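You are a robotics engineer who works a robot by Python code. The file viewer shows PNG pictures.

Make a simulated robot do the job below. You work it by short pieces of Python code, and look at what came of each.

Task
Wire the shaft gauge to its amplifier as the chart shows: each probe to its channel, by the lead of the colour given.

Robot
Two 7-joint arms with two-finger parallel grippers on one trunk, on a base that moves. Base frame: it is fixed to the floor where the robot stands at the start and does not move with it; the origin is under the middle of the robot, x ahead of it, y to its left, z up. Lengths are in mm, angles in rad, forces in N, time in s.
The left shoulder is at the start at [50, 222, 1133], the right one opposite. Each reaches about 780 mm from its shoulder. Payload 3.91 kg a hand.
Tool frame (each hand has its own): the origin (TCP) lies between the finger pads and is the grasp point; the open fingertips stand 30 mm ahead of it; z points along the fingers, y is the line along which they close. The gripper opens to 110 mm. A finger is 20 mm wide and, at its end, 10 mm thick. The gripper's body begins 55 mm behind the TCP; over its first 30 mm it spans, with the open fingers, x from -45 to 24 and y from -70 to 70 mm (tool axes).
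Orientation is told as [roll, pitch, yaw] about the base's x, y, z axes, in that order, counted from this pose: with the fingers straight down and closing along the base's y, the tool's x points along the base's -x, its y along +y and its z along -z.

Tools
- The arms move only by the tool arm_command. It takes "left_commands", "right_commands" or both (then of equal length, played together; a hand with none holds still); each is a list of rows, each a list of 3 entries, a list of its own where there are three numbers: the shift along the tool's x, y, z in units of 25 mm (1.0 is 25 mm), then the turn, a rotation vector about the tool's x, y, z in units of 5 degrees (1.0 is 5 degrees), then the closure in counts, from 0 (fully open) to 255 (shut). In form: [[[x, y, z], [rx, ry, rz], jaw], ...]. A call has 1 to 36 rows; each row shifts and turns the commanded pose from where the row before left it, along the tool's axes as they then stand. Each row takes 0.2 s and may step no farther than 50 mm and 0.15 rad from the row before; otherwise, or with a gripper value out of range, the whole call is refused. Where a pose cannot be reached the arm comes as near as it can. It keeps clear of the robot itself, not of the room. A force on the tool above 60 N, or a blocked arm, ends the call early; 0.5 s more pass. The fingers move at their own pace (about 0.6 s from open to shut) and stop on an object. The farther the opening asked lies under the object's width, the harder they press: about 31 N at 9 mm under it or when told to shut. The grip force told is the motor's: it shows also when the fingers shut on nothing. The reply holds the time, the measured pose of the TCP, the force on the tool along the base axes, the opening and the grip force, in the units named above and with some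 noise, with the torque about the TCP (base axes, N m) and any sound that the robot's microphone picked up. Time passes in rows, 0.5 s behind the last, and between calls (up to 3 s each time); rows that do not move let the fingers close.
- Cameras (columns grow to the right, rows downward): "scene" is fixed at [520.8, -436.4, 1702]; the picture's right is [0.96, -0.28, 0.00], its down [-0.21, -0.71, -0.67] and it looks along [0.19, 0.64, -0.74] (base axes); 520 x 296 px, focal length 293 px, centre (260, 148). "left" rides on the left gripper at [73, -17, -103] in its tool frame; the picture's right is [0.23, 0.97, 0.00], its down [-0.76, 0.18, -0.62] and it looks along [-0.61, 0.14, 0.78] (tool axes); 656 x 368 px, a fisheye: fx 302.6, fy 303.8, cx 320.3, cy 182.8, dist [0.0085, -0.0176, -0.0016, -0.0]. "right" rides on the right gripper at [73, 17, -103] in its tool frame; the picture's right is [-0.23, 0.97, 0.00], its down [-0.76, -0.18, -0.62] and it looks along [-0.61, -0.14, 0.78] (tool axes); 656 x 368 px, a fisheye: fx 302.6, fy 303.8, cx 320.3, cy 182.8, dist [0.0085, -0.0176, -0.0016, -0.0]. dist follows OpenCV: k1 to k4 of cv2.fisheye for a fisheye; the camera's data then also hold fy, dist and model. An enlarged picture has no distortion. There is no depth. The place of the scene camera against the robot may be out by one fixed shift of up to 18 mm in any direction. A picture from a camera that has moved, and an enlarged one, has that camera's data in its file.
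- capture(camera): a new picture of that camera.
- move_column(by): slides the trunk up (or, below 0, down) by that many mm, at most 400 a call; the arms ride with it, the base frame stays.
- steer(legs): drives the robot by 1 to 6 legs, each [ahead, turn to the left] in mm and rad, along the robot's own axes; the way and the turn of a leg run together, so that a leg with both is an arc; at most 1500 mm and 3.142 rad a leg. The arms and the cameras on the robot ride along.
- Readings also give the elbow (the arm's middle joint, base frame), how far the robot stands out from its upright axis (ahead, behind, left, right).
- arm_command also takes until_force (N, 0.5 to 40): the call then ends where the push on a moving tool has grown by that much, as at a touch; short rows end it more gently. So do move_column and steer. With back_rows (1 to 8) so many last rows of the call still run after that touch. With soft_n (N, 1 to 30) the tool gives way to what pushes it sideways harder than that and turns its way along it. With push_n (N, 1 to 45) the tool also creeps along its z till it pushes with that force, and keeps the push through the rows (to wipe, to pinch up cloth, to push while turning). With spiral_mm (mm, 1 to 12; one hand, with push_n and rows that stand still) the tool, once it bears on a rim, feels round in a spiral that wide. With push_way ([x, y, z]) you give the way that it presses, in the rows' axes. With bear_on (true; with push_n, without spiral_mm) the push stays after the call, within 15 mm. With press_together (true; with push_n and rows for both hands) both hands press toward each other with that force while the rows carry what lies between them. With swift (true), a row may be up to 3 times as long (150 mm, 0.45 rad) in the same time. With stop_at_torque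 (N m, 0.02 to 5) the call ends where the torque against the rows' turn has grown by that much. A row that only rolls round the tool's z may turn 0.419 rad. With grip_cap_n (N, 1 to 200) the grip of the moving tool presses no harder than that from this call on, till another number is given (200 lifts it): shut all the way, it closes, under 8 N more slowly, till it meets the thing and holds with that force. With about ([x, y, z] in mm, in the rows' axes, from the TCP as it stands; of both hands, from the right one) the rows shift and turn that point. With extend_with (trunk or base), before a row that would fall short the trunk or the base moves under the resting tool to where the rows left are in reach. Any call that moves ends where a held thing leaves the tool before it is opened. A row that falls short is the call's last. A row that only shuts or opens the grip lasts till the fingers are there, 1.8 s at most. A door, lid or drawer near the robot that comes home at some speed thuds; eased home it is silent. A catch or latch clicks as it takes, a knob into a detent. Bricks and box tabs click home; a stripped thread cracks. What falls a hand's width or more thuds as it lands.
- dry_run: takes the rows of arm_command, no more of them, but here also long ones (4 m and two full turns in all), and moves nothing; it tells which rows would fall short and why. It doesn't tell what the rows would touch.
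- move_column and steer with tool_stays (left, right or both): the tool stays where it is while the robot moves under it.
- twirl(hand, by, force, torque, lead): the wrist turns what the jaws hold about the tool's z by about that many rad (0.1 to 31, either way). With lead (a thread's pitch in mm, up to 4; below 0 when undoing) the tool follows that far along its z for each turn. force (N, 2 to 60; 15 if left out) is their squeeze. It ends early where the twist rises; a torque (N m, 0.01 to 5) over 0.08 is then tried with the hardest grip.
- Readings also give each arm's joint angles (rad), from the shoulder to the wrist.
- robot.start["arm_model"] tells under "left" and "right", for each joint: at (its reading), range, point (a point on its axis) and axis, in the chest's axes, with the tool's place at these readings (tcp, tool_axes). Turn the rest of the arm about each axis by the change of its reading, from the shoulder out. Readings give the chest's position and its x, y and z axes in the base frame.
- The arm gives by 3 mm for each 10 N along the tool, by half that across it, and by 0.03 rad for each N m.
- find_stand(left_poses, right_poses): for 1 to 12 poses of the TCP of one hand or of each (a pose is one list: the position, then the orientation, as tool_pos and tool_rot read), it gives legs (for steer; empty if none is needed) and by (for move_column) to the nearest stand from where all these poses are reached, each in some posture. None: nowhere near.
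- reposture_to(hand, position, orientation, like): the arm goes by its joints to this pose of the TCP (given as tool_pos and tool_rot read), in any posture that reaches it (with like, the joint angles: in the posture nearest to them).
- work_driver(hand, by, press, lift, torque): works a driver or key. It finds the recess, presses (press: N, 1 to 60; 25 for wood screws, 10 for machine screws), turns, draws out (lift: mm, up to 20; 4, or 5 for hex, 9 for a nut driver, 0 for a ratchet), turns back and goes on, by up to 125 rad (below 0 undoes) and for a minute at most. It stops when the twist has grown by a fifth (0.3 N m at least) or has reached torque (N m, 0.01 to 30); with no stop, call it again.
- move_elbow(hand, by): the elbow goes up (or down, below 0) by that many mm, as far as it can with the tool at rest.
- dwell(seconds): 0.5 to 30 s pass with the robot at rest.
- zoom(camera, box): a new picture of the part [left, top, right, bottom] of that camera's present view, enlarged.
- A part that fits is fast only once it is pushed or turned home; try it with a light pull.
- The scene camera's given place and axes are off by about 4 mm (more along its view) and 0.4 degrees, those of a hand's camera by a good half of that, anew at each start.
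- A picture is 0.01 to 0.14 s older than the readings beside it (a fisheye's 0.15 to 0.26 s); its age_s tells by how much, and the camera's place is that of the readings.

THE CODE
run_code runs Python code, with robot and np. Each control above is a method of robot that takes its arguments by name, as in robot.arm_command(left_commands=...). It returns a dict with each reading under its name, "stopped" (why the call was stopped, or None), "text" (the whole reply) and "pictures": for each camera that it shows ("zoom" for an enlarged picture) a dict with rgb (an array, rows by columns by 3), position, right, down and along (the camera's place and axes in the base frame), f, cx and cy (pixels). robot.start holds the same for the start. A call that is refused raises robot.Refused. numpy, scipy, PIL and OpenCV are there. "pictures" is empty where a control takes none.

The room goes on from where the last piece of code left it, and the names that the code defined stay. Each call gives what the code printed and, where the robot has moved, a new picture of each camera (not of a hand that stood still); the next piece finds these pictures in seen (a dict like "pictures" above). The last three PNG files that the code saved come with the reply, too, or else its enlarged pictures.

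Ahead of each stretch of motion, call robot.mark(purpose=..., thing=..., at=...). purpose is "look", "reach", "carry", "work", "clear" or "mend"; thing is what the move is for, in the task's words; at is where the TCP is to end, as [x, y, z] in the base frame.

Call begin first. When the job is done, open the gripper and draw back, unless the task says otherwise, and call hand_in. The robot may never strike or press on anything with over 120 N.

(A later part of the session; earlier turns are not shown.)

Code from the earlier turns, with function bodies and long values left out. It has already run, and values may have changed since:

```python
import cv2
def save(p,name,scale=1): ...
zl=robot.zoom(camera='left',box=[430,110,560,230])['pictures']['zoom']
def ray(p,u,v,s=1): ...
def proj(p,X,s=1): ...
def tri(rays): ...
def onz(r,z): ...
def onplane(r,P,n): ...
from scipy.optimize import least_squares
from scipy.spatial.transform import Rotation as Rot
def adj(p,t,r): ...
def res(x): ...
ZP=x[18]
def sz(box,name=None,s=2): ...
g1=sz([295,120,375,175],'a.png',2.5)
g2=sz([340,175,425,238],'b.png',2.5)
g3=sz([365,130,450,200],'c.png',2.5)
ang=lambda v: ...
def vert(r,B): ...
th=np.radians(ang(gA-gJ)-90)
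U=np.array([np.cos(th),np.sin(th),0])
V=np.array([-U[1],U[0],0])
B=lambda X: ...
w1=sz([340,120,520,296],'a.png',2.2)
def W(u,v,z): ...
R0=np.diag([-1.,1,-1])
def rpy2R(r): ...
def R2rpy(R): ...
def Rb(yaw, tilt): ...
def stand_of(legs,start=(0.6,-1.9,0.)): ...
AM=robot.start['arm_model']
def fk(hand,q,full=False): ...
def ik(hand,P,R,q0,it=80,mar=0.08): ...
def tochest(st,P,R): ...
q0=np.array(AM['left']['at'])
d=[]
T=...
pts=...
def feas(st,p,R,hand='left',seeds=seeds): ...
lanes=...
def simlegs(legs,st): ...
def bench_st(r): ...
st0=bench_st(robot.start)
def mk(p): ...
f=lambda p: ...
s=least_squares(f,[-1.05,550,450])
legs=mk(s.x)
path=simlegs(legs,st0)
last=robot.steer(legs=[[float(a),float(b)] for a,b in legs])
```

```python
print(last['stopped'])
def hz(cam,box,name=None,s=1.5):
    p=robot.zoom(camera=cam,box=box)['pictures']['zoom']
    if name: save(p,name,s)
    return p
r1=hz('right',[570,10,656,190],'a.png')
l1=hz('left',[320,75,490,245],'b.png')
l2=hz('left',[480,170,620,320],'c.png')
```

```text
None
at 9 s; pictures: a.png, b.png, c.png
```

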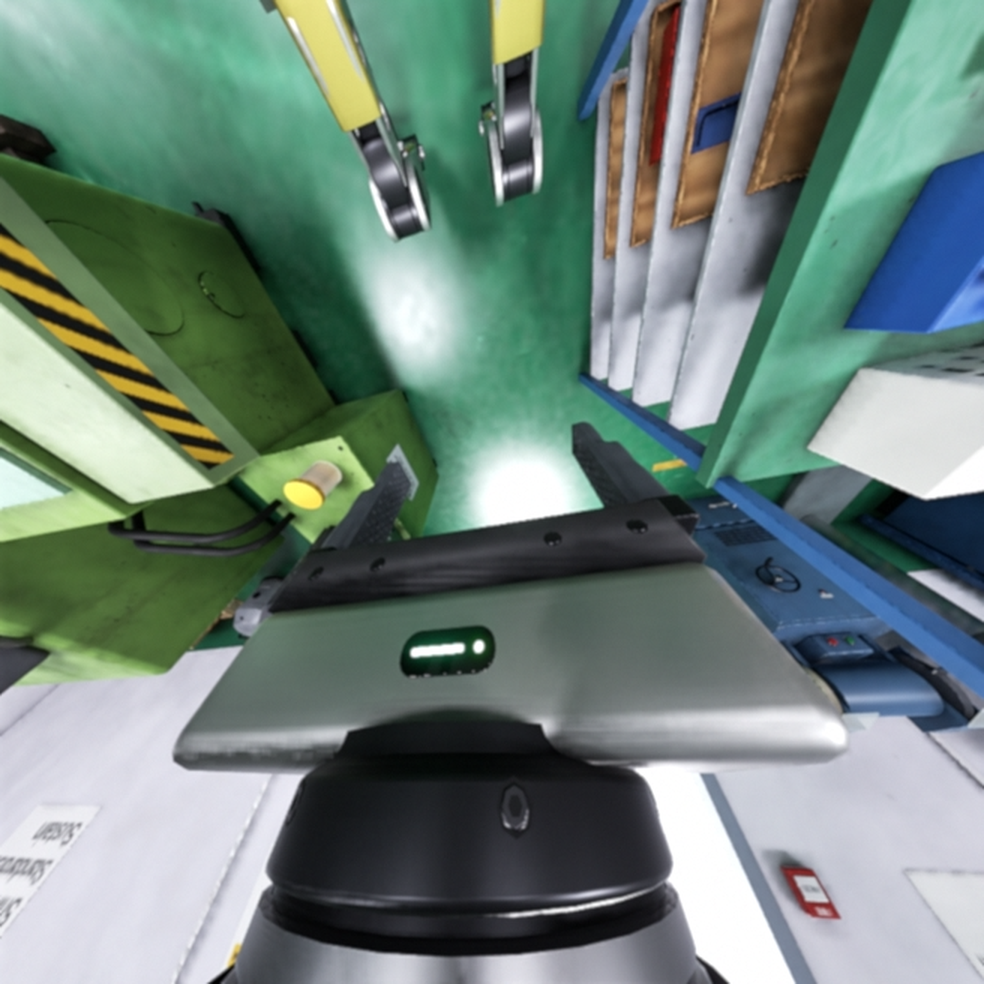

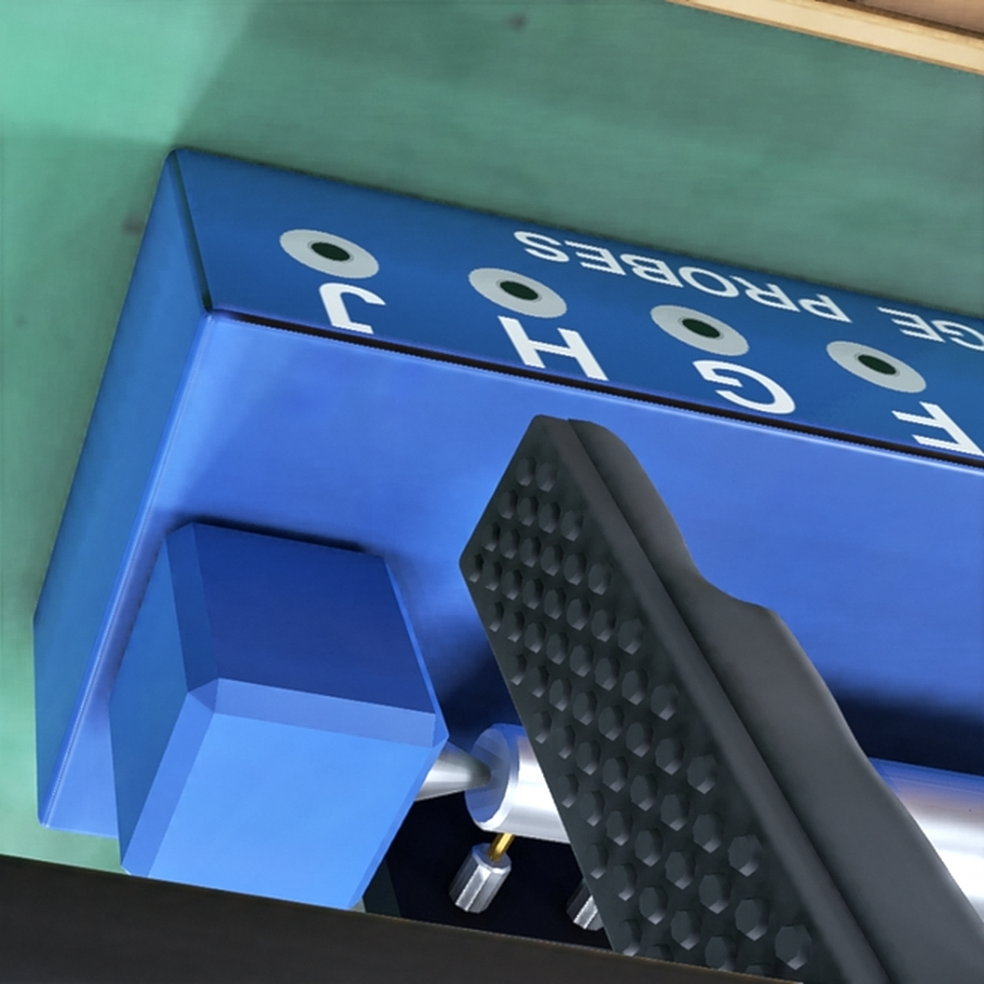

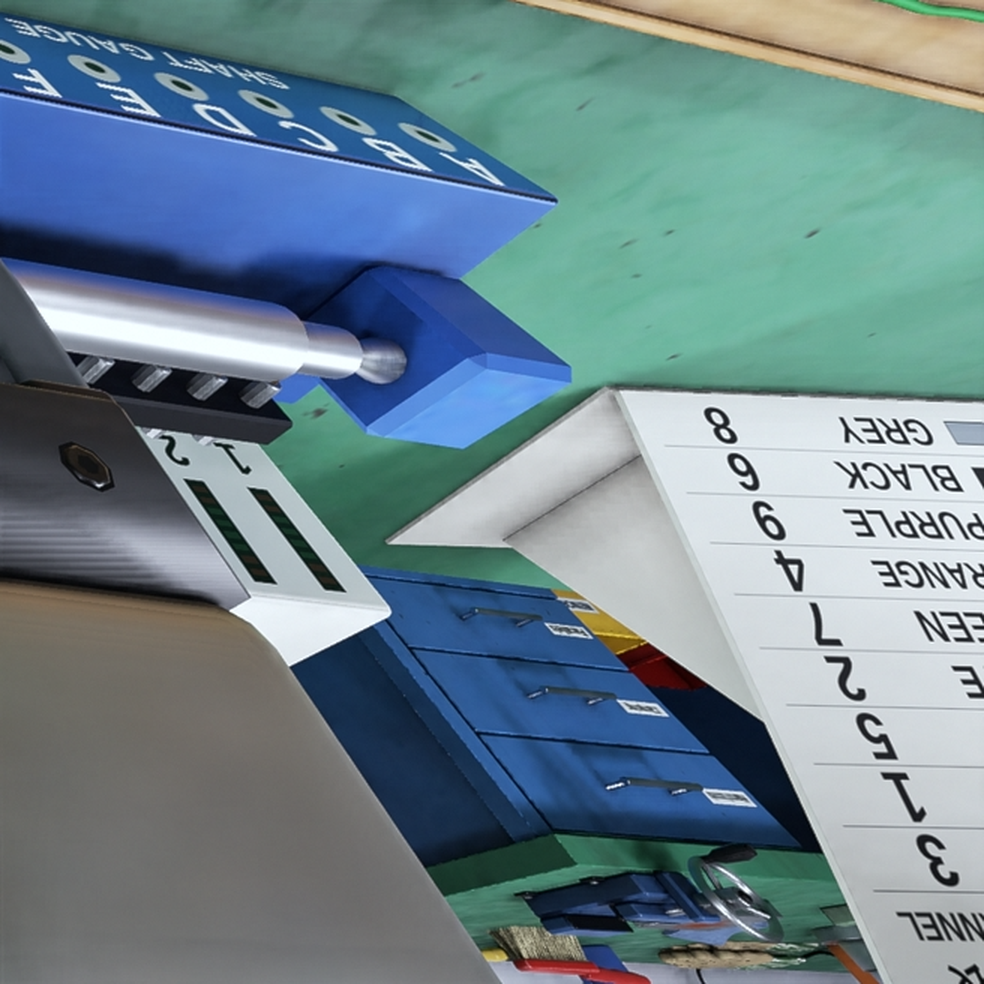

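```python
k=2.5
def T3(n,*rs):
    X,e=tri(rs); print(n,B(X),np.round(e,1)); return X
T3('g FR bottom',ray(g2,535,690,k),ray(l1,176,150,1.5))
T3('g FR top',ray(g2,615,560,k),ray(l1,209,312,1.5))
T3('g BR bottom',ray(g2,852,460,k),ray(l1,35,620,1.5),ray(r1,845,327,1.5))
T3('g BR top',ray(g2,952,315,k),ray(l1,40,828,1.5),ray(r1,927,333,1.5))
T3('J',ray(g2,493,542,k),ray(l1,330,252,1.5))
T3('H',ray(g2,385,432,k),ray(l1,517,290,1.5))
T3('F',ray(g2,182,228,k),ray(l1,876,365,1.5))
T3('A',ray(g1,253,497,k),ray(l2,428,137,1.5))
T3('C',ray(g1,440,685,k),ray(l2,267,102,1.5))
T3('g FL top',ray(g1,210,352,k),ray(l2,556,202,1.5))
T3('a FR bottom',ray(g3,562,665,k),ray(r1,859,369,1.5))
T3('a BR bottom',ray(g3,806,495,k),ray(r1,809,447,1.5))
T3('a BR top',ray(g3,992,226,k),ray(r1,928,497,1.5))
T3('bar top back L',ray(g1,715,225,k),ray(l2,268,444,1.5))
T3('post foot',ray(w1,945,287,2.2),ray(r1,716,480,1.5))
for uv in [(397,237),(520,203),(585,120),(582,377)]: print(B(onz(ray(r1,*uv,1.5),60)))
print('probe ends',B(onz(ray(g3,476,508,k),947)),B(onz(ray(g3,385,567,k),947)))
```

```text
g FR bottom [ 866.1 -430.4  848.5] [0.2 0.2]
g FR top [ 872.3 -428.2  909.9] [0.1 0.1]
g BR bottom [ 993.5 -431.7  849.5] [2.8 0.6 2.3]
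g BR top [ 995.8 -431.1  921.4] [2.7 1.1 1.7]
J [ 867.4 -402.1  883.3] [0.1 0.1]
H [ 866.3 -364.4  885.8] [0.2 0.2]
F [ 865. -289.  889.] [0.6 0.6]
A [ 864.4 -100.   891.9] [0.9 0.9]
C [ 864.2 -175.4  891. ] [0.5 0.5]
g FL top [866.4 -73.8 924.4] [0.9 0.9]
a FR bottom [1057.9 -377.   848.1] [1.4 1.4]
a BR bottom [1180.1 -378.7  851.2] [1.9 1.9]
a BR top [1179.7 -378.8  989.2] [1.4 1.4]
bar top back L [ 975.  -139.6  967.7] [1.3 1.3]
post foot [1213.9 -516.4  860.9] [2.2 2.2]
[  600.5 -1118.4    60. ]
[ 631.9 -703.4   60. ]
[ 531.4 -503.6   60. ]
[1200.2 -514.4   60. ]
probe ends [ 998.1 -350.   947. ] [ 958.7 -349.5  947. ]
at 9 s; pictures: none, as the robot has not moved
```

```python
from scipy.spatial.transform import Slerp
def pose(r,hand='left'): return np.array(r[hand+'_tool_pos'],float),rpy2R(r[hand+'_tool_rot'])
def jawc(gap): return int(round(np.clip(255*(1-gap/110),0,255)))
def angles(R):
    # yaw (from bench u), tilt, roll in deg for Rb-like pose
    M=Rot.from_euler('z',-th).as_matrix()@R@R0.T
    y,p,r=Rot.from_matrix(M).as_euler('ZYX',degrees=True); return np.array([y,-p,r])
def Rb(yaw,tilt,roll=0):
    return Rot.from_euler('z',th+np.radians(yaw)).as_matrix()@Rot.from_euler('x',np.radians(roll)).as_matrix()@Rot.from_euler('y',-np.radians(tilt)).as_matrix()@R0
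def show(r,hand='left'):
    P,R=pose(r,hand); F=np.array(r[hand+'_wrist_force'])
    print('t',r['time'],'P',B(P),'ang',angles(R),'F',B(F),'gap',r[hand+'_finger_gap'],'grip',r[hand+'_grip_force'],'stopped',r['stopped'],'chest z',r['chest position'][2])
    ex=[l for l in r['text'].split('\n') if not l.startswith(('time','left_','right_','trunk travel','robot x','stands out','chest'))]
    if ex: print('   ',ex)
def plan(P0,R0_,wps,jaw0,step=40,rstep=0.12,blend=30,ease=True,nmin=1):
    # wps: list of (P,R,jaw); returns poses along a corner-rounded path
    Ps=[np.array(P0)]+[np.array(w[0],float) for w in wps]; Rs=[R0_]+[w[1] for w in wps]; Js=[jaw0]+[w[2] for w in wps]
    D=[max(np.linalg.norm(Ps[i+1]-Ps[i])/step,np.linalg.norm(Rot.from_matrix(Rs[i].T@Rs[i+1]).as_rotvec())/rstep,1e-3) for i in range(len(wps))]
    Sx=np.r_[0,np.cumsum(D)]; sl=Slerp(Sx,Rot.from_matrix(np.array(Rs)))
    lin=lambda s:np.array([np.interp(s,Sx,[p[k] for p in Ps]) for k in range(3)])
    def at(s):
        w=min(blend/step,s,Sx[-1]-s)
        return np.mean([lin(s+a*w) for a in np.linspace(-1,1,9)],0)
    L=Sx[-1]; n=max(int(np.ceil(L+(1.5 if ease else 0))),nmin)
    w=np.ones(n)
    if ease and n>=3: w[0]=0.5; w[-1]=0.35; w[-2]=0.7
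    while (w/w.sum()*L).max()>1.05: n+=1; w=np.r_[w[:1],1,w[1:]]
    ss=np.minimum(np.cumsum(w)/w.sum()*L,L)
    return [(at(s),sl(s).as_matrix(),float(np.interp(s,Sx,Js))) for s in ss]
def torows(P,R,poses):
    rows=[]
    for Pn,Rn,j in poses:
        rows.append([(R.T@(Pn-P)/25).tolist(),(Rot.from_matrix(R.T@Rn).as_rotvec()/np.radians(5)).tolist(),int(round(j))]); P,R=Pn,Rn
    return rows
JAW={'left':0,'right':0}
def go(wps,hand='left',dry=False,hold=0,start=None,**kw):
    global last
    pk={k:kw.pop(k) for k in ('step','rstep','blend','ease','nmin') if k in kw}
    P,R=start if start is not None else pose(last,hand)
    rows=torows(P,R,plan(P,R,wps,JAW[hand],**pk))
    rows+=[[[0,0,0],[0,0,0],rows[-1][2]]]*hold
    if dry:
        r=robot.dry_run(**{hand+'_commands':rows[:36]}); print(len(rows),r['text']); return r
    while rows:
        part,rows=rows[:36],rows[36:]
        last=robot.arm_command(**{hand+'_commands':part},**kw); JAW[hand]=part[-1][2]
        if last['stopped']: break
    show(last,hand); return last
robot.mark(purpose='reach',thing='shaft gauge',at=list(W(930,-322,1050)))
last=robot.steer(legs=[[285.,0.42]]); show(last); print(bench_st(last),np.degrees(bench_st(last)[2])); show(last,'right')
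```

```text
t 11.6 P [ 922.5 -324.5 1051.1] ang [22.6  0.1 -0. ] F [0.3 0.1 0.2] gap 109.7 grip 0.0 stopped None chest z 1133.4
[ 792.1 -823.4    0.4] 22.22010511600092
t 11.6 P [1183.4 -660.9 1113. ] ang [22.5  0.1 -0. ] F [-0.5 -0.2 -0.4] gap 110.1 grip 0.0 stopped None chest z 1133.4
at 12 s; pictures: scene, right, left
```

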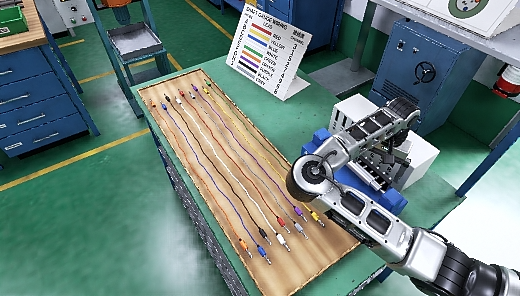

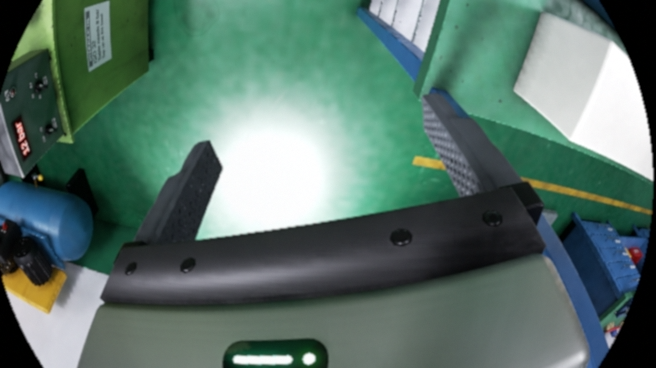

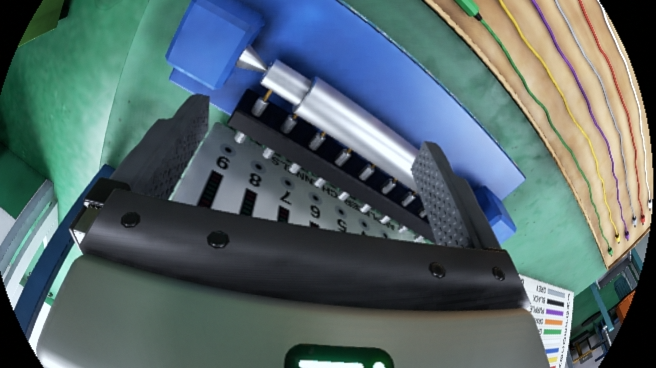

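```python
l3=hz('left',[160,0,340,230],'a.png')
l4=hz('left',[240,110,440,250],'b.png')
```

```text
at 12 s; pictures: a.png, b.png
```

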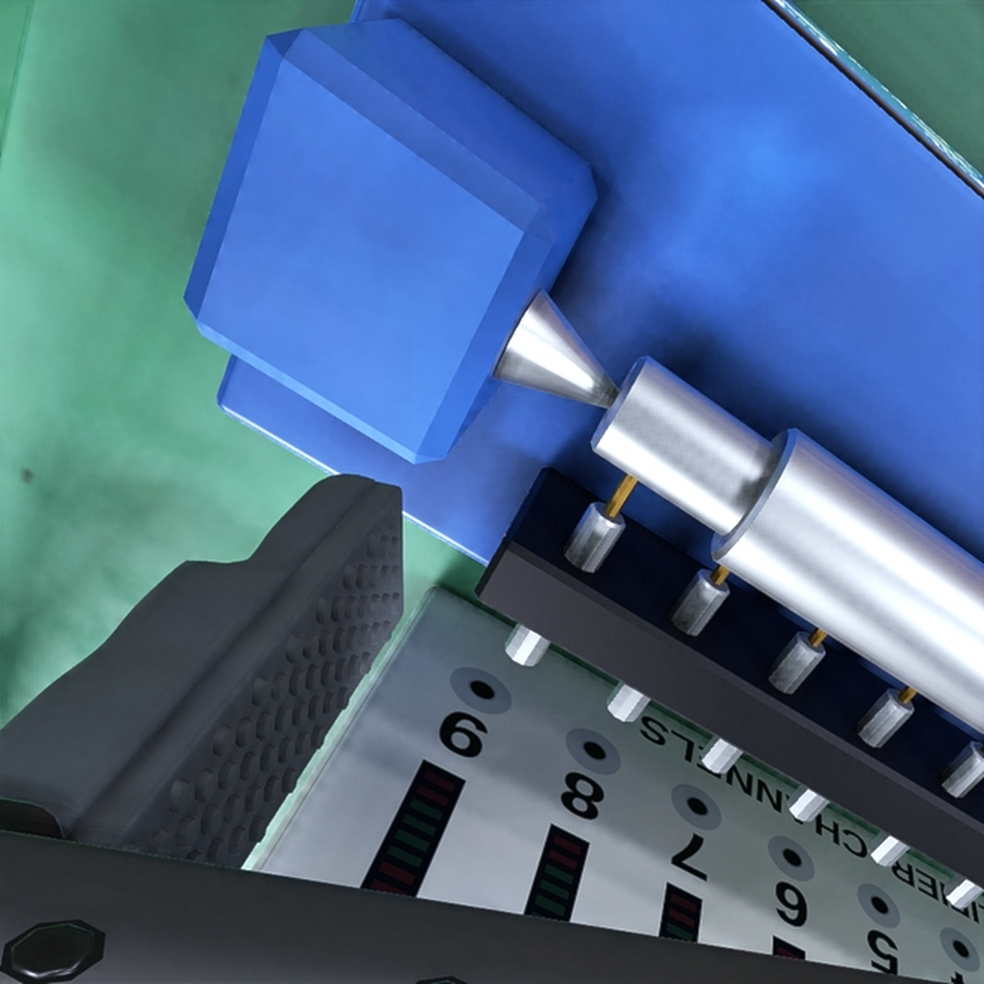

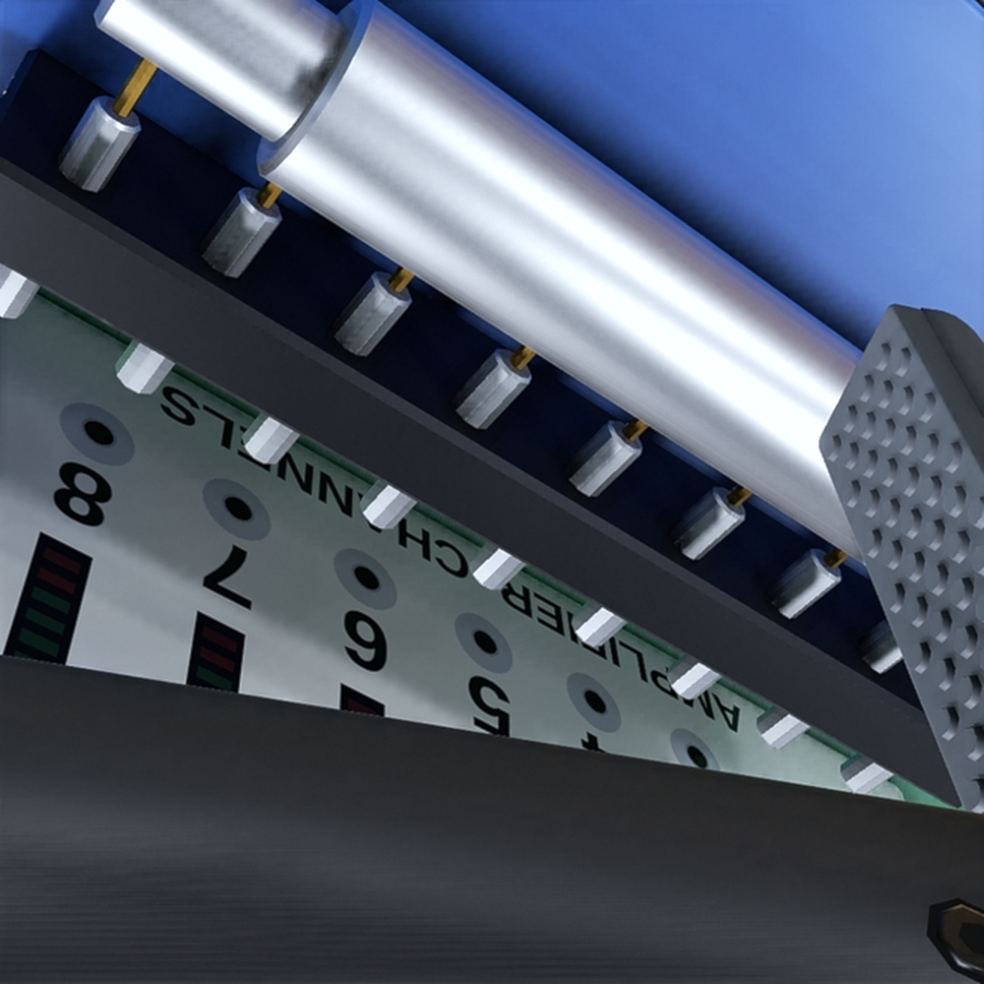

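```python
Rp=Rb(0,-5)
robot.mark(purpose='reach',thing='shaft gauge',at=list(W(1014,-408,926)))
go([(W(1014,-408,1030),Rp,255),(W(1014,-408,926),Rp,255)],blend=25)
robot.mark(purpose='work',thing='shaft gauge',at=list(W(962,-408,926)))
go([(W(962,-408,926),Rp,255)],step=4,until_force=25)
print(last['text'])
```

```text
t 13.7 P [1012.7 -408.2  924.7] ang [ 0.  -5.   0.1] F [ 0.7 -0.4 -1.1] gap 0.0 grip 21.7 stopped None chest z 1133.6
    ["left joints allow a turn about the tool's z of: [3.316, -2.793]"]
t 15.7 P [1006.5 -408.7  932.2] ang [-0.1 -2.   0.1] F [5.4 0.9 0. ] gap 0.0 grip 21.4 stopped stopped in row 8 (left hand): the force on the tool changed by as much as was asked; the commanded pose now lies on the row's line, as far along as the tool got chest z 1133.6
    ["left joints allow a turn about the tool's z of: [3.316, -2.793]", "stopped in row 8 (left hand): the force on the tool changed by as much as was asked; the commanded pose now lies on the row's line, as far along as the tool got"]
time: 15.7
left_tool_pos: [1082.6, -89.6, 932.2]
left_tool_rot: [0.002, 0.035, 0.302]
left_wrist_force: [4.9, 2.5, 0.0]
left_wrist_torque: [0.04, -0.11, 0.02]
left_finger_gap: 0.0
left_grip_force: 21.4
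left_joint angles: [-0.653, 2.206, 0.379, 2.1, 1.871, -1.056, 0.37]
left_elbow: [840.8, -86.9, 1268.9]
right_tool_pos: [1327.0, -276.9, 1112.7]
right_tool_rot: [0.0, -0.001, 0.696]
right_wrist_force: [0.1, -0.4, 0.0]
right_wrist_torque: [0.04, -0.02, -0.01]
right_finger_gap: 110.1
right_grip_force: 0.0
right_joint angles: [1.887, 0.204, -1.428, 1.433, -1.285, 1.812, -1.857]
right_elbow: [1421.5, -541.6, 1227.6]
left joints allow a turn about the tool's z of: [3.316, -2.793]
trunk travel left (down, up): [-375.0, 107.0]
robot x, y, heading: [1001.7, -549.3, 0.691]
stands out: [472.0, 293.0, 532.0, 325.0]
chest position: [998.9, -551.5, 1133.6]
chest axes: [[0.7666, 0.6421, -0.0004], [-0.6421, 0.7666, 0.0001], [0.0004, 0.0002, 1.0]]
stopped in row 8 (left hand): the force on the tool changed by as much as was asked; the commanded pose now lies on the row's line, as far along as the tool got
at 16 s; pictures: scene, left
```

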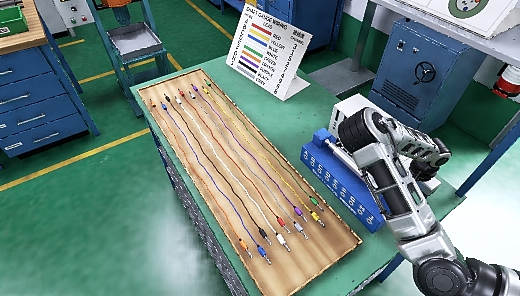

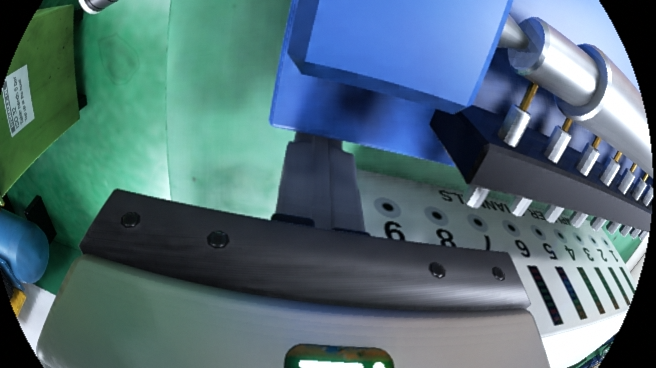

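```python
g2b=sz([340,175,425,238],'a.png',2.5)
l5=hz('left',[250,60,480,260],'b.png')
a=np.asarray(g2['rgb']).astype(float);b=np.asarray(g2b['rgb']).astype(float)
save({'rgb':np.clip(128+a-b,0,255)},'c.png',2)
```

```text
at 16 s; pictures: a.png, b.png, c.png
```

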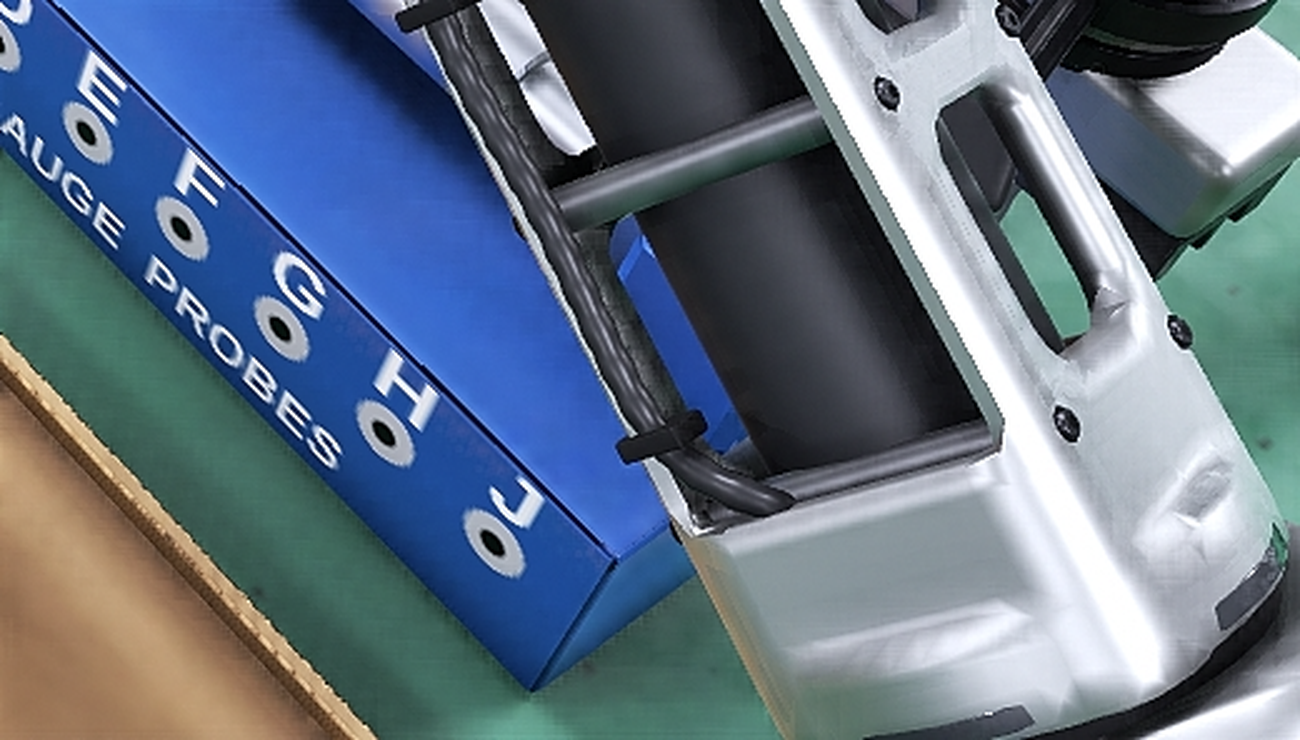

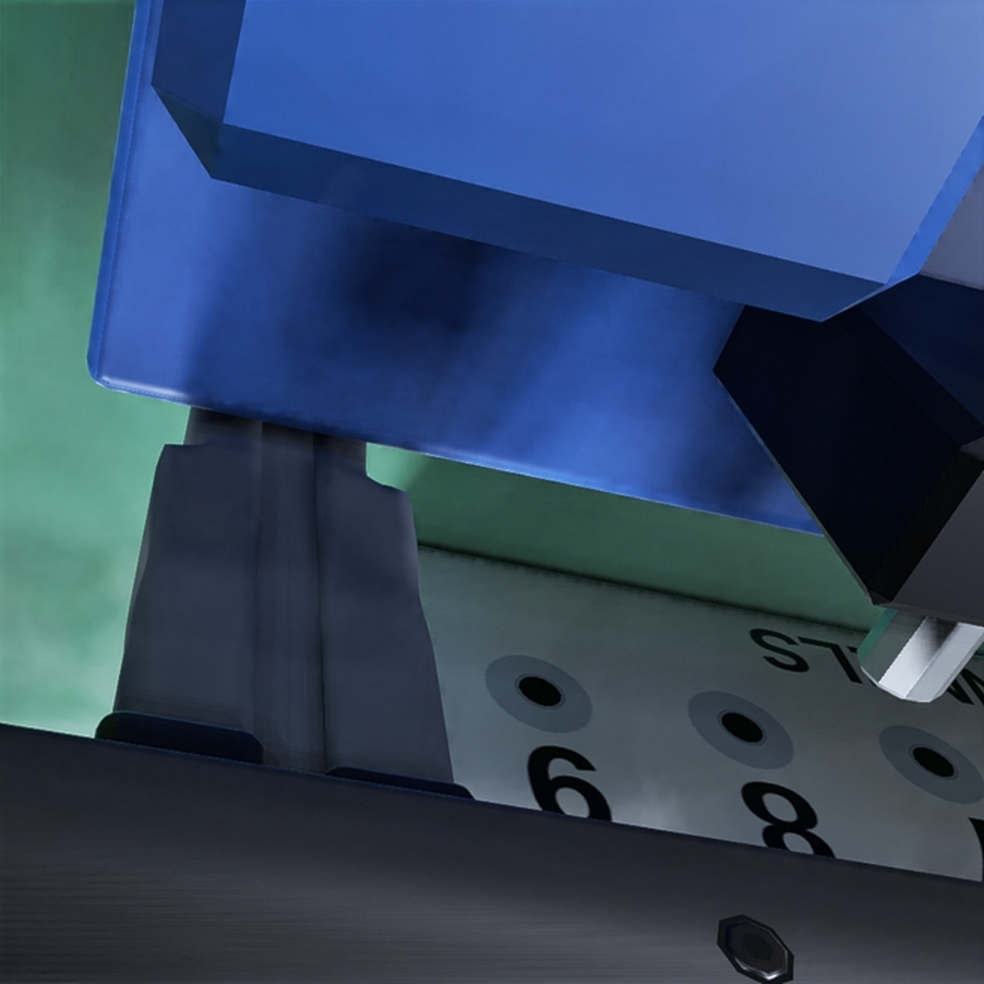

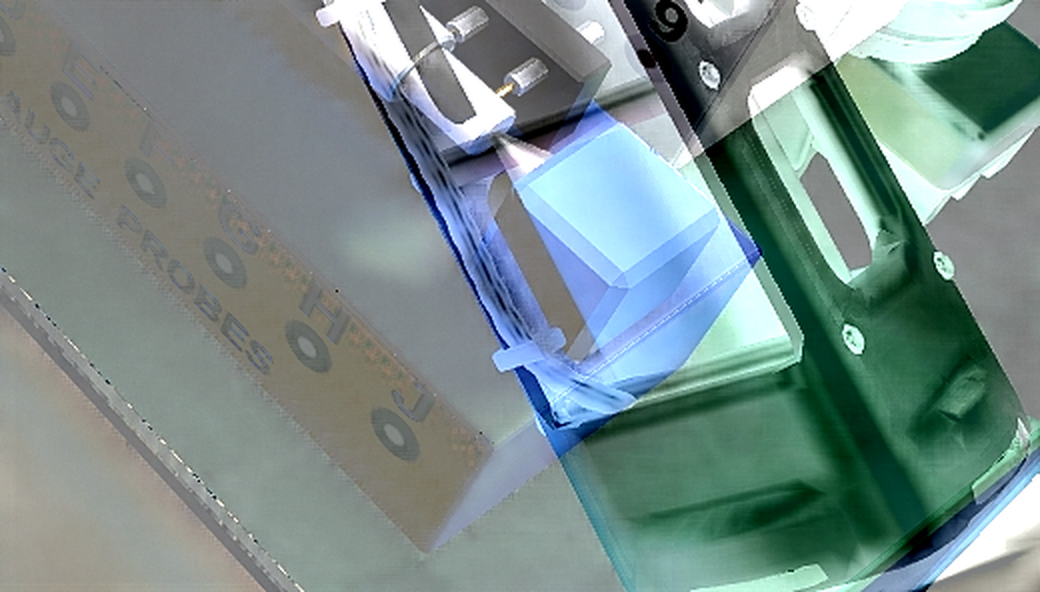

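```python
robot.mark(purpose='reach',thing='amplifier',at=list(W(1022,-400,930)))
go([(W(1022,-400,932),Rb(0,15),255)],step=12,rstep=0.08)
print(last['left_joint angles'],last['left_wrist_torque'])
```

```text
t 17.4 P [1021.7 -400.4  930.8] ang [-0.2 14.5  0.2] F [ 0.5 -0.6 -1.1] gap 0.0 grip 21.9 stopped None chest z 1133.6
    ["left joints allow a turn about the tool's z of: [3.316, -2.793]"]
[-0.527, 2.018, 0.276, 2.204, 1.604, -0.885, 0.445] [0.02, 0.0, -0.01]
at 17 s; pictures: scene, left
```

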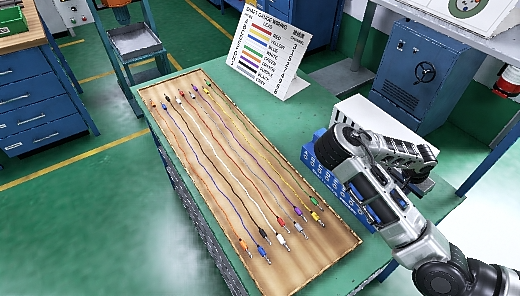

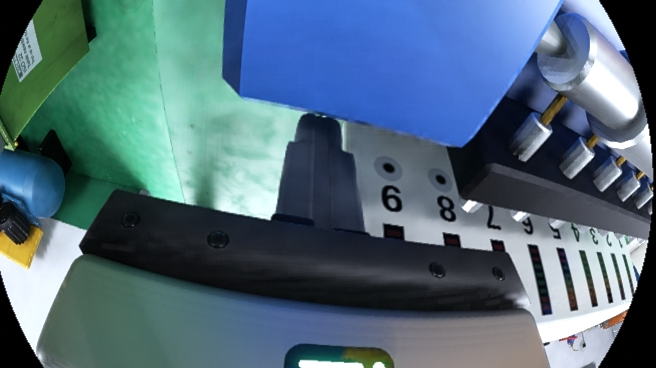

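```python
l6=hz('left',[280,80,500,260],'a.png')
def blob(p,u,v,s=1.5,rad=22):
    # centre of the dark hole near (u,v) given in scaled px; returns scaled px
    g=np.asarray(p['rgb']).astype(float).mean(2); u0,v0=u/s,v/s
    yy,xx=np.mgrid[:g.shape[0],:g.shape[1]]; m=np.hypot(xx-u0,yy-v0)<rad/s*1.5
    lo=np.percentile(g[m],3); hi=np.percentile(g[m],60)
    n,lab=cv2.connectedComponents(((g<(lo+hi)/2)&m).astype(np.uint8))
    l=lab[int(round(v0)),int(round(u0))]
    if l==0: return np.array([u,v],float)
    return np.array([xx[lab==l].mean()+0.5,yy[lab==l].mean()+0.5])*s
for n,o in {9:[(l3,483,690),(l5,540,691)],8:[(l3,594,749),(l5,741,727),(l4,99,433)],7:[(l3,699,806),(l5,933,761),(l4,238,508)]}.items():
    T3(n,*[ray(p,*blob(p,u,v),1.5) for p,u,v in o])
T3('g BR top',ray(l3,220,404,1.5),ray(l5,96,381,1.5),ray(l1,40,828,1.5))
T3('bar BR top',ray(l3,476,597,1.5),ray(l5,875,602,1.5))
T3('probe end',ray(l3,523,655,1.5),ray(l5,893,682,1.5))
T3('block',ray(l3,198,330,1.5),ray(l5,212,177,1.5))
```

```text
9 [1052.9 -351.9  891.3] [0.3 0.3]
8 [1052.8 -314.   891.9] [0.2 0.4 0.2]
7 [1052.8 -276.1  892.3] [0.2 0.4 0.2]
g BR top [ 994.6 -432.2  924. ] [0.2 0.4 0.2]
bar BR top [ 978.3 -367.5  967.1] [0.1 0.1]
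probe end [ 991.7 -353.   957.5] [0.2 0.2]
block [ 955.5 -425.   974.5] [0.1 0.1]
at 17 s; pictures: a.png
```

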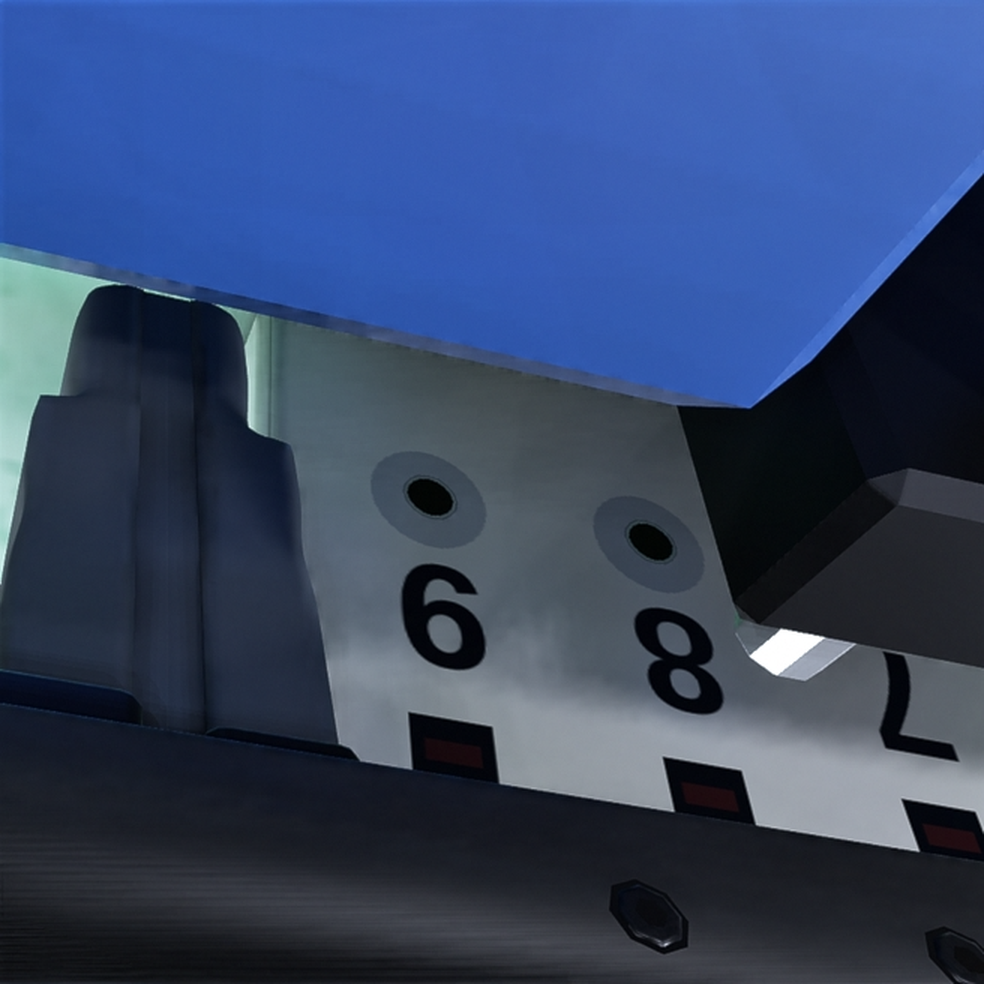

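```python
Rp=Rb(0,15)
robot.mark(purpose='work',thing='amplifier',at=list(W(1050,-368,928)))
go([(W(1026,-368,928),Rp,255)],step=15)
go([(W(1060,-368,928),Rp,255)],step=2,until_force=18,ease=False)
print(last['left_wrist_torque'])
g3b=sz([365,130,450,200],'a.png',2.5)
```

```text
t 18.6 P [1025.5 -366.2  927.2] ang [ 0.3 14.8 -0.2] F [0.  0.  0.2] gap 0.0 grip 21.2 stopped None chest z 1133.6
    ["left joints allow a turn about the tool's z of: [3.316, -3.142]"]
t 21.3 P [1035.8 -369.2  926.4] ang [ 0.1 14.4 -0.4] F [-5.5  0.9 -0.5] gap 0.0 grip 21.6 stopped stopped in row 11 (left hand): the force on the tool changed by as much as was asked; the commanded pose now lies on the row's line, as far along as the tool got chest z 1133.6
    ["left joints allow a turn about the tool's z of: [3.316, -3.142]", "stopped in row 11 (left hand): the force on the tool changed by as much as was asked; the commanded pose now lies on the row's line, as far along as the tool got"]
[-0.01, 0.13, 0.0]
at 21 s; pictures: scene, left, a.png
```

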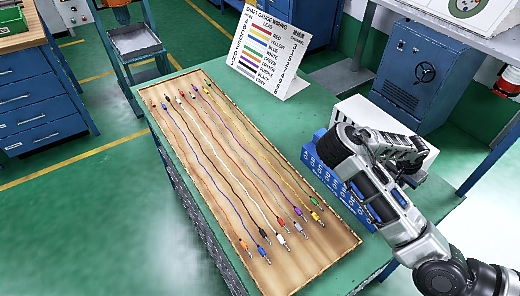

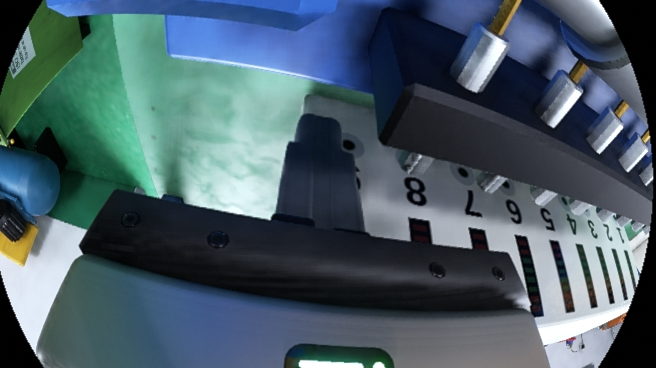

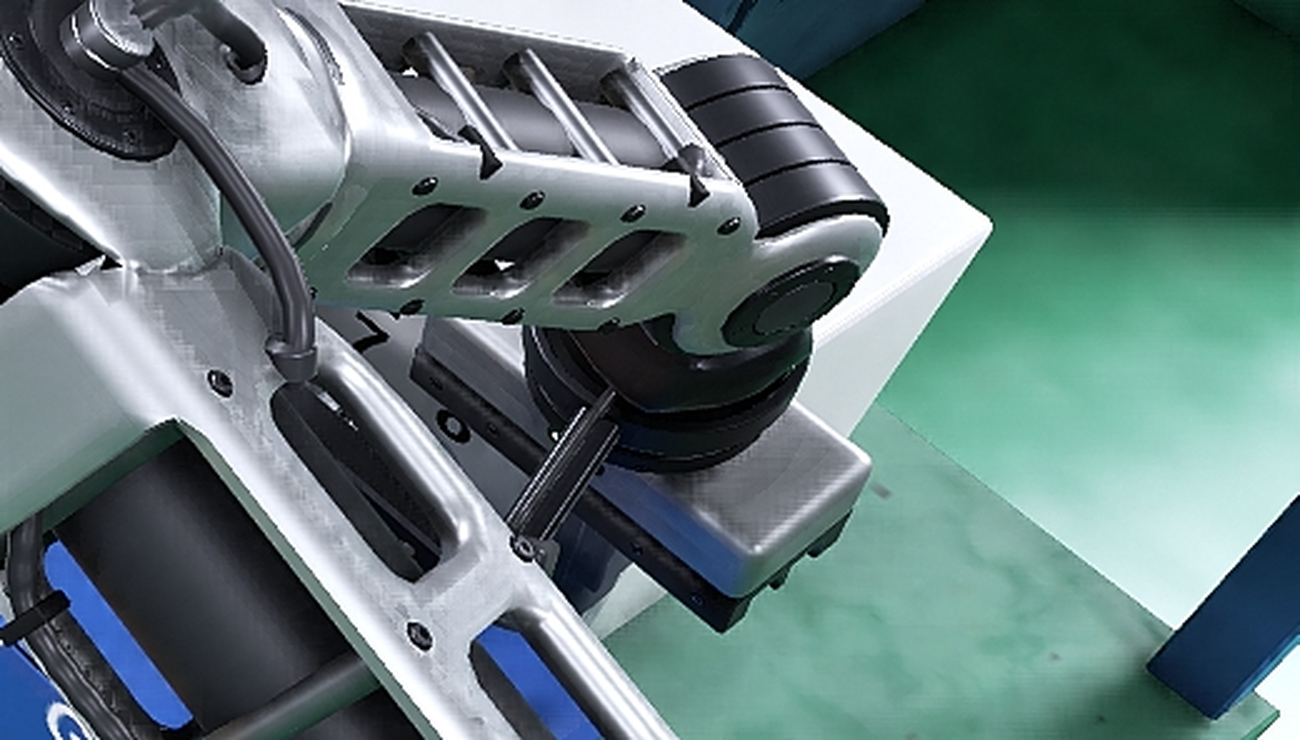

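```python
l7=hz('left',[400,180,640,340],'a.png')
# gripper geometry in the tool frame, from the left camera at the start
p0=robot.start['pictures']['left']; P0,Rl0=pose(robot.start)
def tool_ray(r,P,R): return R.T@(r[0]-P),R.T@r[1]
for n,uv in dict(hl=(115,190),hr=(517,252),hl2=(82,253),hr2=(528,309)).items():
    r=tool_ray(ray(p0,*uv),P0,Rl0); print(n,onplane(r,[24,0,0],np.array([1.,0,0])),onplane(r,[22,0,0],np.array([1.,0,0])))
for n,(uv,y) in dict(ftipL1=((209,96),-55),ftipL2=((208,131),-55),ftipR1=((424,142),55),ftipR2=((412,168),55)).items():
    r=tool_ray(ray(p0,*uv),P0,Rl0); print(n,onplane(r,[0,y,0],np.array([0,1.,0])))
# plug dimensions from the start picture
for n,uv in dict(tip=(969,360),sh=(797,368),back=(592,384),boot=(532,387),pin1=(880,347),pin2=(880,385),c1=(450,373),c2=(450,398),b1=(535,369),b2=(530,405)).items():
    print(n,B(onz(ray(zl,*uv,2),ZP)))
Pr,Rr_=pose(last,'right')
hr=hz('right',[60,60,600,368],'b.png')
```

```text
hl [ 24.  -57.5 -57.5] [ 22.  -59.1 -55.6]
hr [ 24.   55.5 -56.6] [ 22.   58.4 -54.6]
hl2 [ 24.  -56.  -76.8] [ 22.  -57.5 -75.7]
hr2 [ 24.   48.9 -77. ] [ 22.   51.7 -75.9]
ftipL1 [ 17.1 -55.   15. ]
ftipL2 [ -1.3 -55.   15.7]
ftipR1 [ 7.9 55.  32.6]
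ftipR2 [-9.8 55.  32.2]
tip [513.6 566.4 866.3]
sh [513.1 539.3 866.3]
back [513.7 507.3 866.3]
boot [513.5 497.8 866.3]
pin1 [510.2 551.1 866.3]
pin2 [517.2 554.1 866.3]
c1 [510.  483.7 866.3]
c2 [514.6 485.1 866.3]
b1 [510.2 497.2 866.3]
b2 [516.8 498.5 866.3]
at 21 s; pictures: a.png, b.png
```

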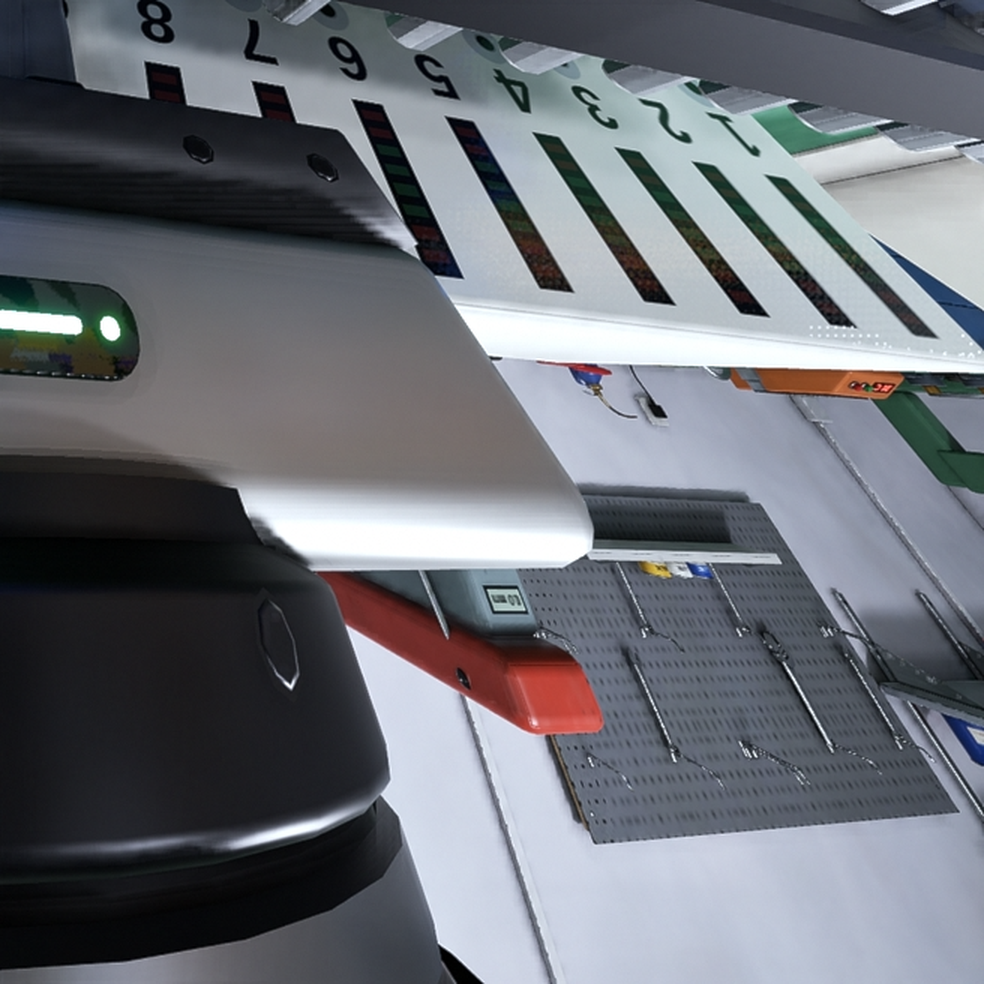

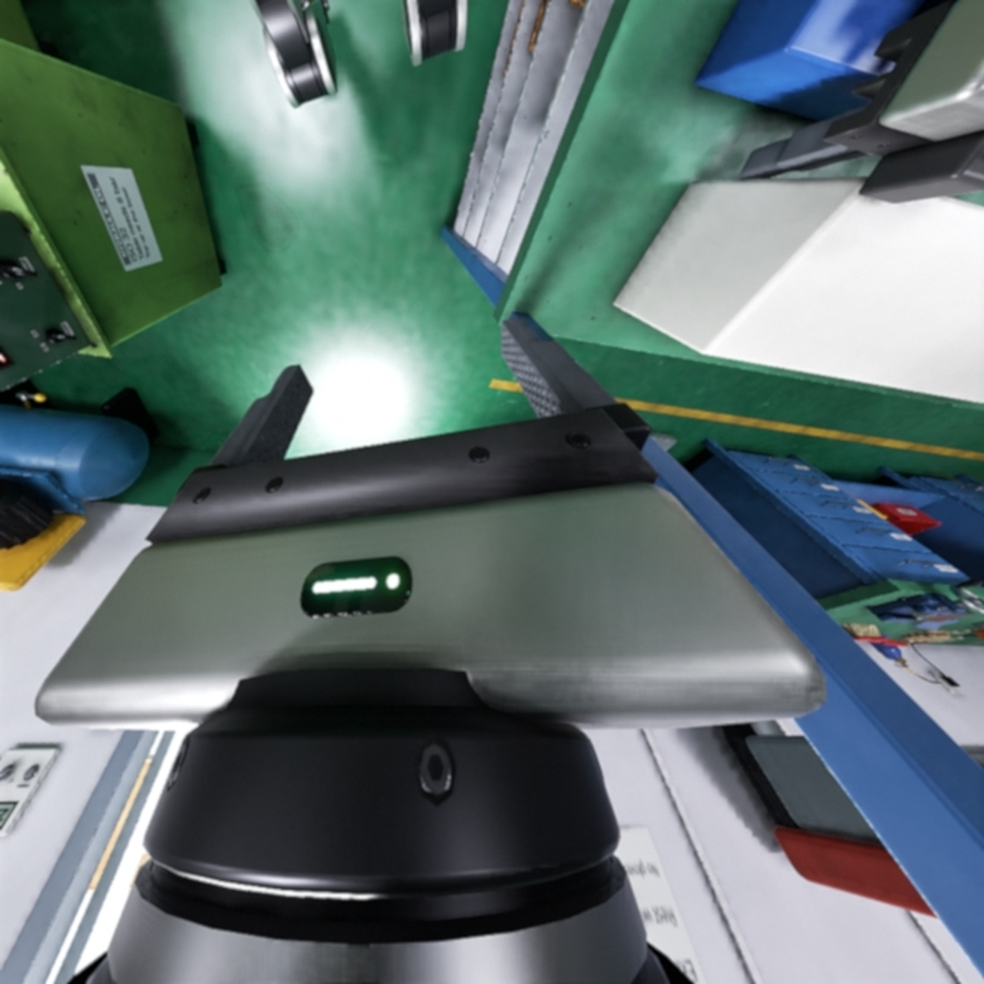

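```python
print('amp top',B(onplane(ray(l7,700,328,1.5),W(1053,0,0),U)),B(onplane(ray(l7,900,348,1.5),W(1053,0,0),U)))
for n,uv in {1:(712,98),4:(487,43)}.items(): print(n,B(onplane(ray(l7,*uv,1.5),W(1053,0,0),U)))
BOX={'table':([475,-515,0],[1227,740,853]),'tray':([500,-432,853],[812,656,859.5]),'rimB':([806,-432,853],[812,656,868]),'rimF':([500,-432,853],[506,656,868]),
 'gauge':([864,-432,853],[995,-76,925]),'blkR':([905,-426,925],[956,-383,979]),'blkL':([905,-124,925],[956,-82,979]),
 'bar':([964,-368,925],[979,-137,968]),'probes':([950,-357,953],[992,-148,962]),'shaft':([915,-383,925],[946,-124,973]),
 'amp':([1053,-379,853],[1183,-21,991]),'post':([1200,-510,853],[1227,-480,1500]),'chart':([945,230,853],[1200,645,1130])}
def boxpts(lo,hi,d=4):
    g=[np.linspace(lo[i],hi[i],max(2,int((hi[i]-lo[i])/d)+1)) for i in range(3)]; out=[]
    for i in range(3):
        a,b=[j for j in range(3) if j!=i]
        for x_ in (lo[a],hi[a]):
            for y_ in (lo[b],hi[b]):
                p=np.zeros((len(g[i]),3)); p[:,i]=g[i]; p[:,a]=x_; p[:,b]=y_; out.append(p)
    X,Y=np.meshgrid(g[0],g[1]); out.append(np.c_[X.ravel(),Y.ravel(),np.full(X.size,hi[2])])
    X,Z=np.meshgrid(g[1],g[2])
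    for x_ in (lo[0],hi[0]): out.append(np.c_[np.full(X.size,x_),X.ravel(),Z.ravel()])
    return np.vstack(out)
def hand_pts(gap,hand='left'):
    h=gap/2; sy=-1 if hand=='left' else 1
    return {'finger':np.vstack([boxpts([-10,h,5],[10,h+10,30],2.5),boxpts([-10,-h-10,5],[10,-h,30],2.5),boxpts([-10,h,-40],[10,h+15,5]),boxpts([-10,-h-15,-40],[10,-h,5]),boxpts([-12,-h-15,-55],[12,h+15,-40])]),
     'body':boxpts([-24,-58,-115],[24,58,-55],3),'side':boxpts([-47,-22,-122],[-24,22,-76]),'cam':boxpts([66,sy*17-16,-132],[100,sy*17+16,-97],6)}
Bm=np.array([U,V,[0,0,1]])
def clear(P,R,gap,hand='left',skip=()):
    out=[]
    for pn,pts in hand_pts(gap,hand).items():
        X=(pts@R.T+P)@Bm.T
        for bn,(lo,hi) in BOX.items():
            if bn in skip: continue
            q=np.maximum(np.array(lo)-X,X-np.array(hi)); d=np.linalg.norm(np.maximum(q,0),axis=1)+np.minimum(q.max(1),0)
            out.append((round(float(d.min()),1),pn,bn))
    return sorted(out)
def check(poses,hand='left',n=3,skip=()):
    best={}
    for i,(P,R,j) in enumerate(poses):
        for d,pn,bn in clear(P,R,110*(1-j/255),hand,skip)[:4]:
            if (pn,bn) not in best or d<best[pn,bn][0]: best[pn,bn]=(d,i)
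    print('clear',sorted([(v[0],v[1],k) for k,v in best.items()])[:n])
print(clear(*pose(last),0)[:5])
jo=jawc(32)
wl=[(W(1030,-368,940),Rb(0,14),255),(W(1020,-366,1050),Rb(0,10),255),(W(850,-320,1050),Rb(-50,15),jo),(W(749,-270,1000),Rb(-90,20),jo),(W(749,-275,945),Rb(-90,20),jo)]
pl=plan(*pose(last),wl,255); check(pl)
wr=[(W(1080,-620,1040),Rb(65,35),0),(W(1018,-485,950),Rb(90,65),0)]
prr=plan(*pose(last,'right'),wr,0); check(prr,'right')
print(len(pl),len(prr))
def both(pl,prr):
    rl=torows(*pose(last),pl); rr=torows(*pose(last,'right'),prr); n=max(len(rl),len(rr))
    rl+=[[[0,0,0],[0,0,0],rl[-1][2]]]*(n-len(rl)); rr+=[[[0,0,0],[0,0,0],rr[-1][2]]]*(n-len(rr)); return rl,rr
rl,rr=both(pl,prr)
print(robot.dry_run(left_commands=rl,right_commands=rr)['text'])
```

```text
amp top [1053. -154.  991.] [1053.   -70.7  990.3]
1 [1053.   -43.8  899.1]
4 [1053.  -161.   893.9]
[(0.0, 'finger', 'amp'), (7.6, 'body', 'amp'), (13.3, 'body', 'probes'), (16.6, 'cam', 'blkR'), (17.6, 'side', 'amp')]
clear [(5.5, 0, ('finger', 'amp')), (17.6, 0, ('body', 'amp')), (23.4, 0, ('finger', 'probes'))]
clear [(27.6, 15, ('finger', 'blkR')), (28.6, 15, ('finger', 'gauge')), (70.9, 15, ('finger', 'shaft'))]
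20 16
left hand would fall short: row 16, 17 (row 16: joint 1, 6 at its end (1 is at the shoulder); short by 15.0 mm and 0.087 rad; another posture of the arm reaches the last pose; with extend_with the robot looks for a place from which the rows are in reach)
at 21 s; pictures: scene
```

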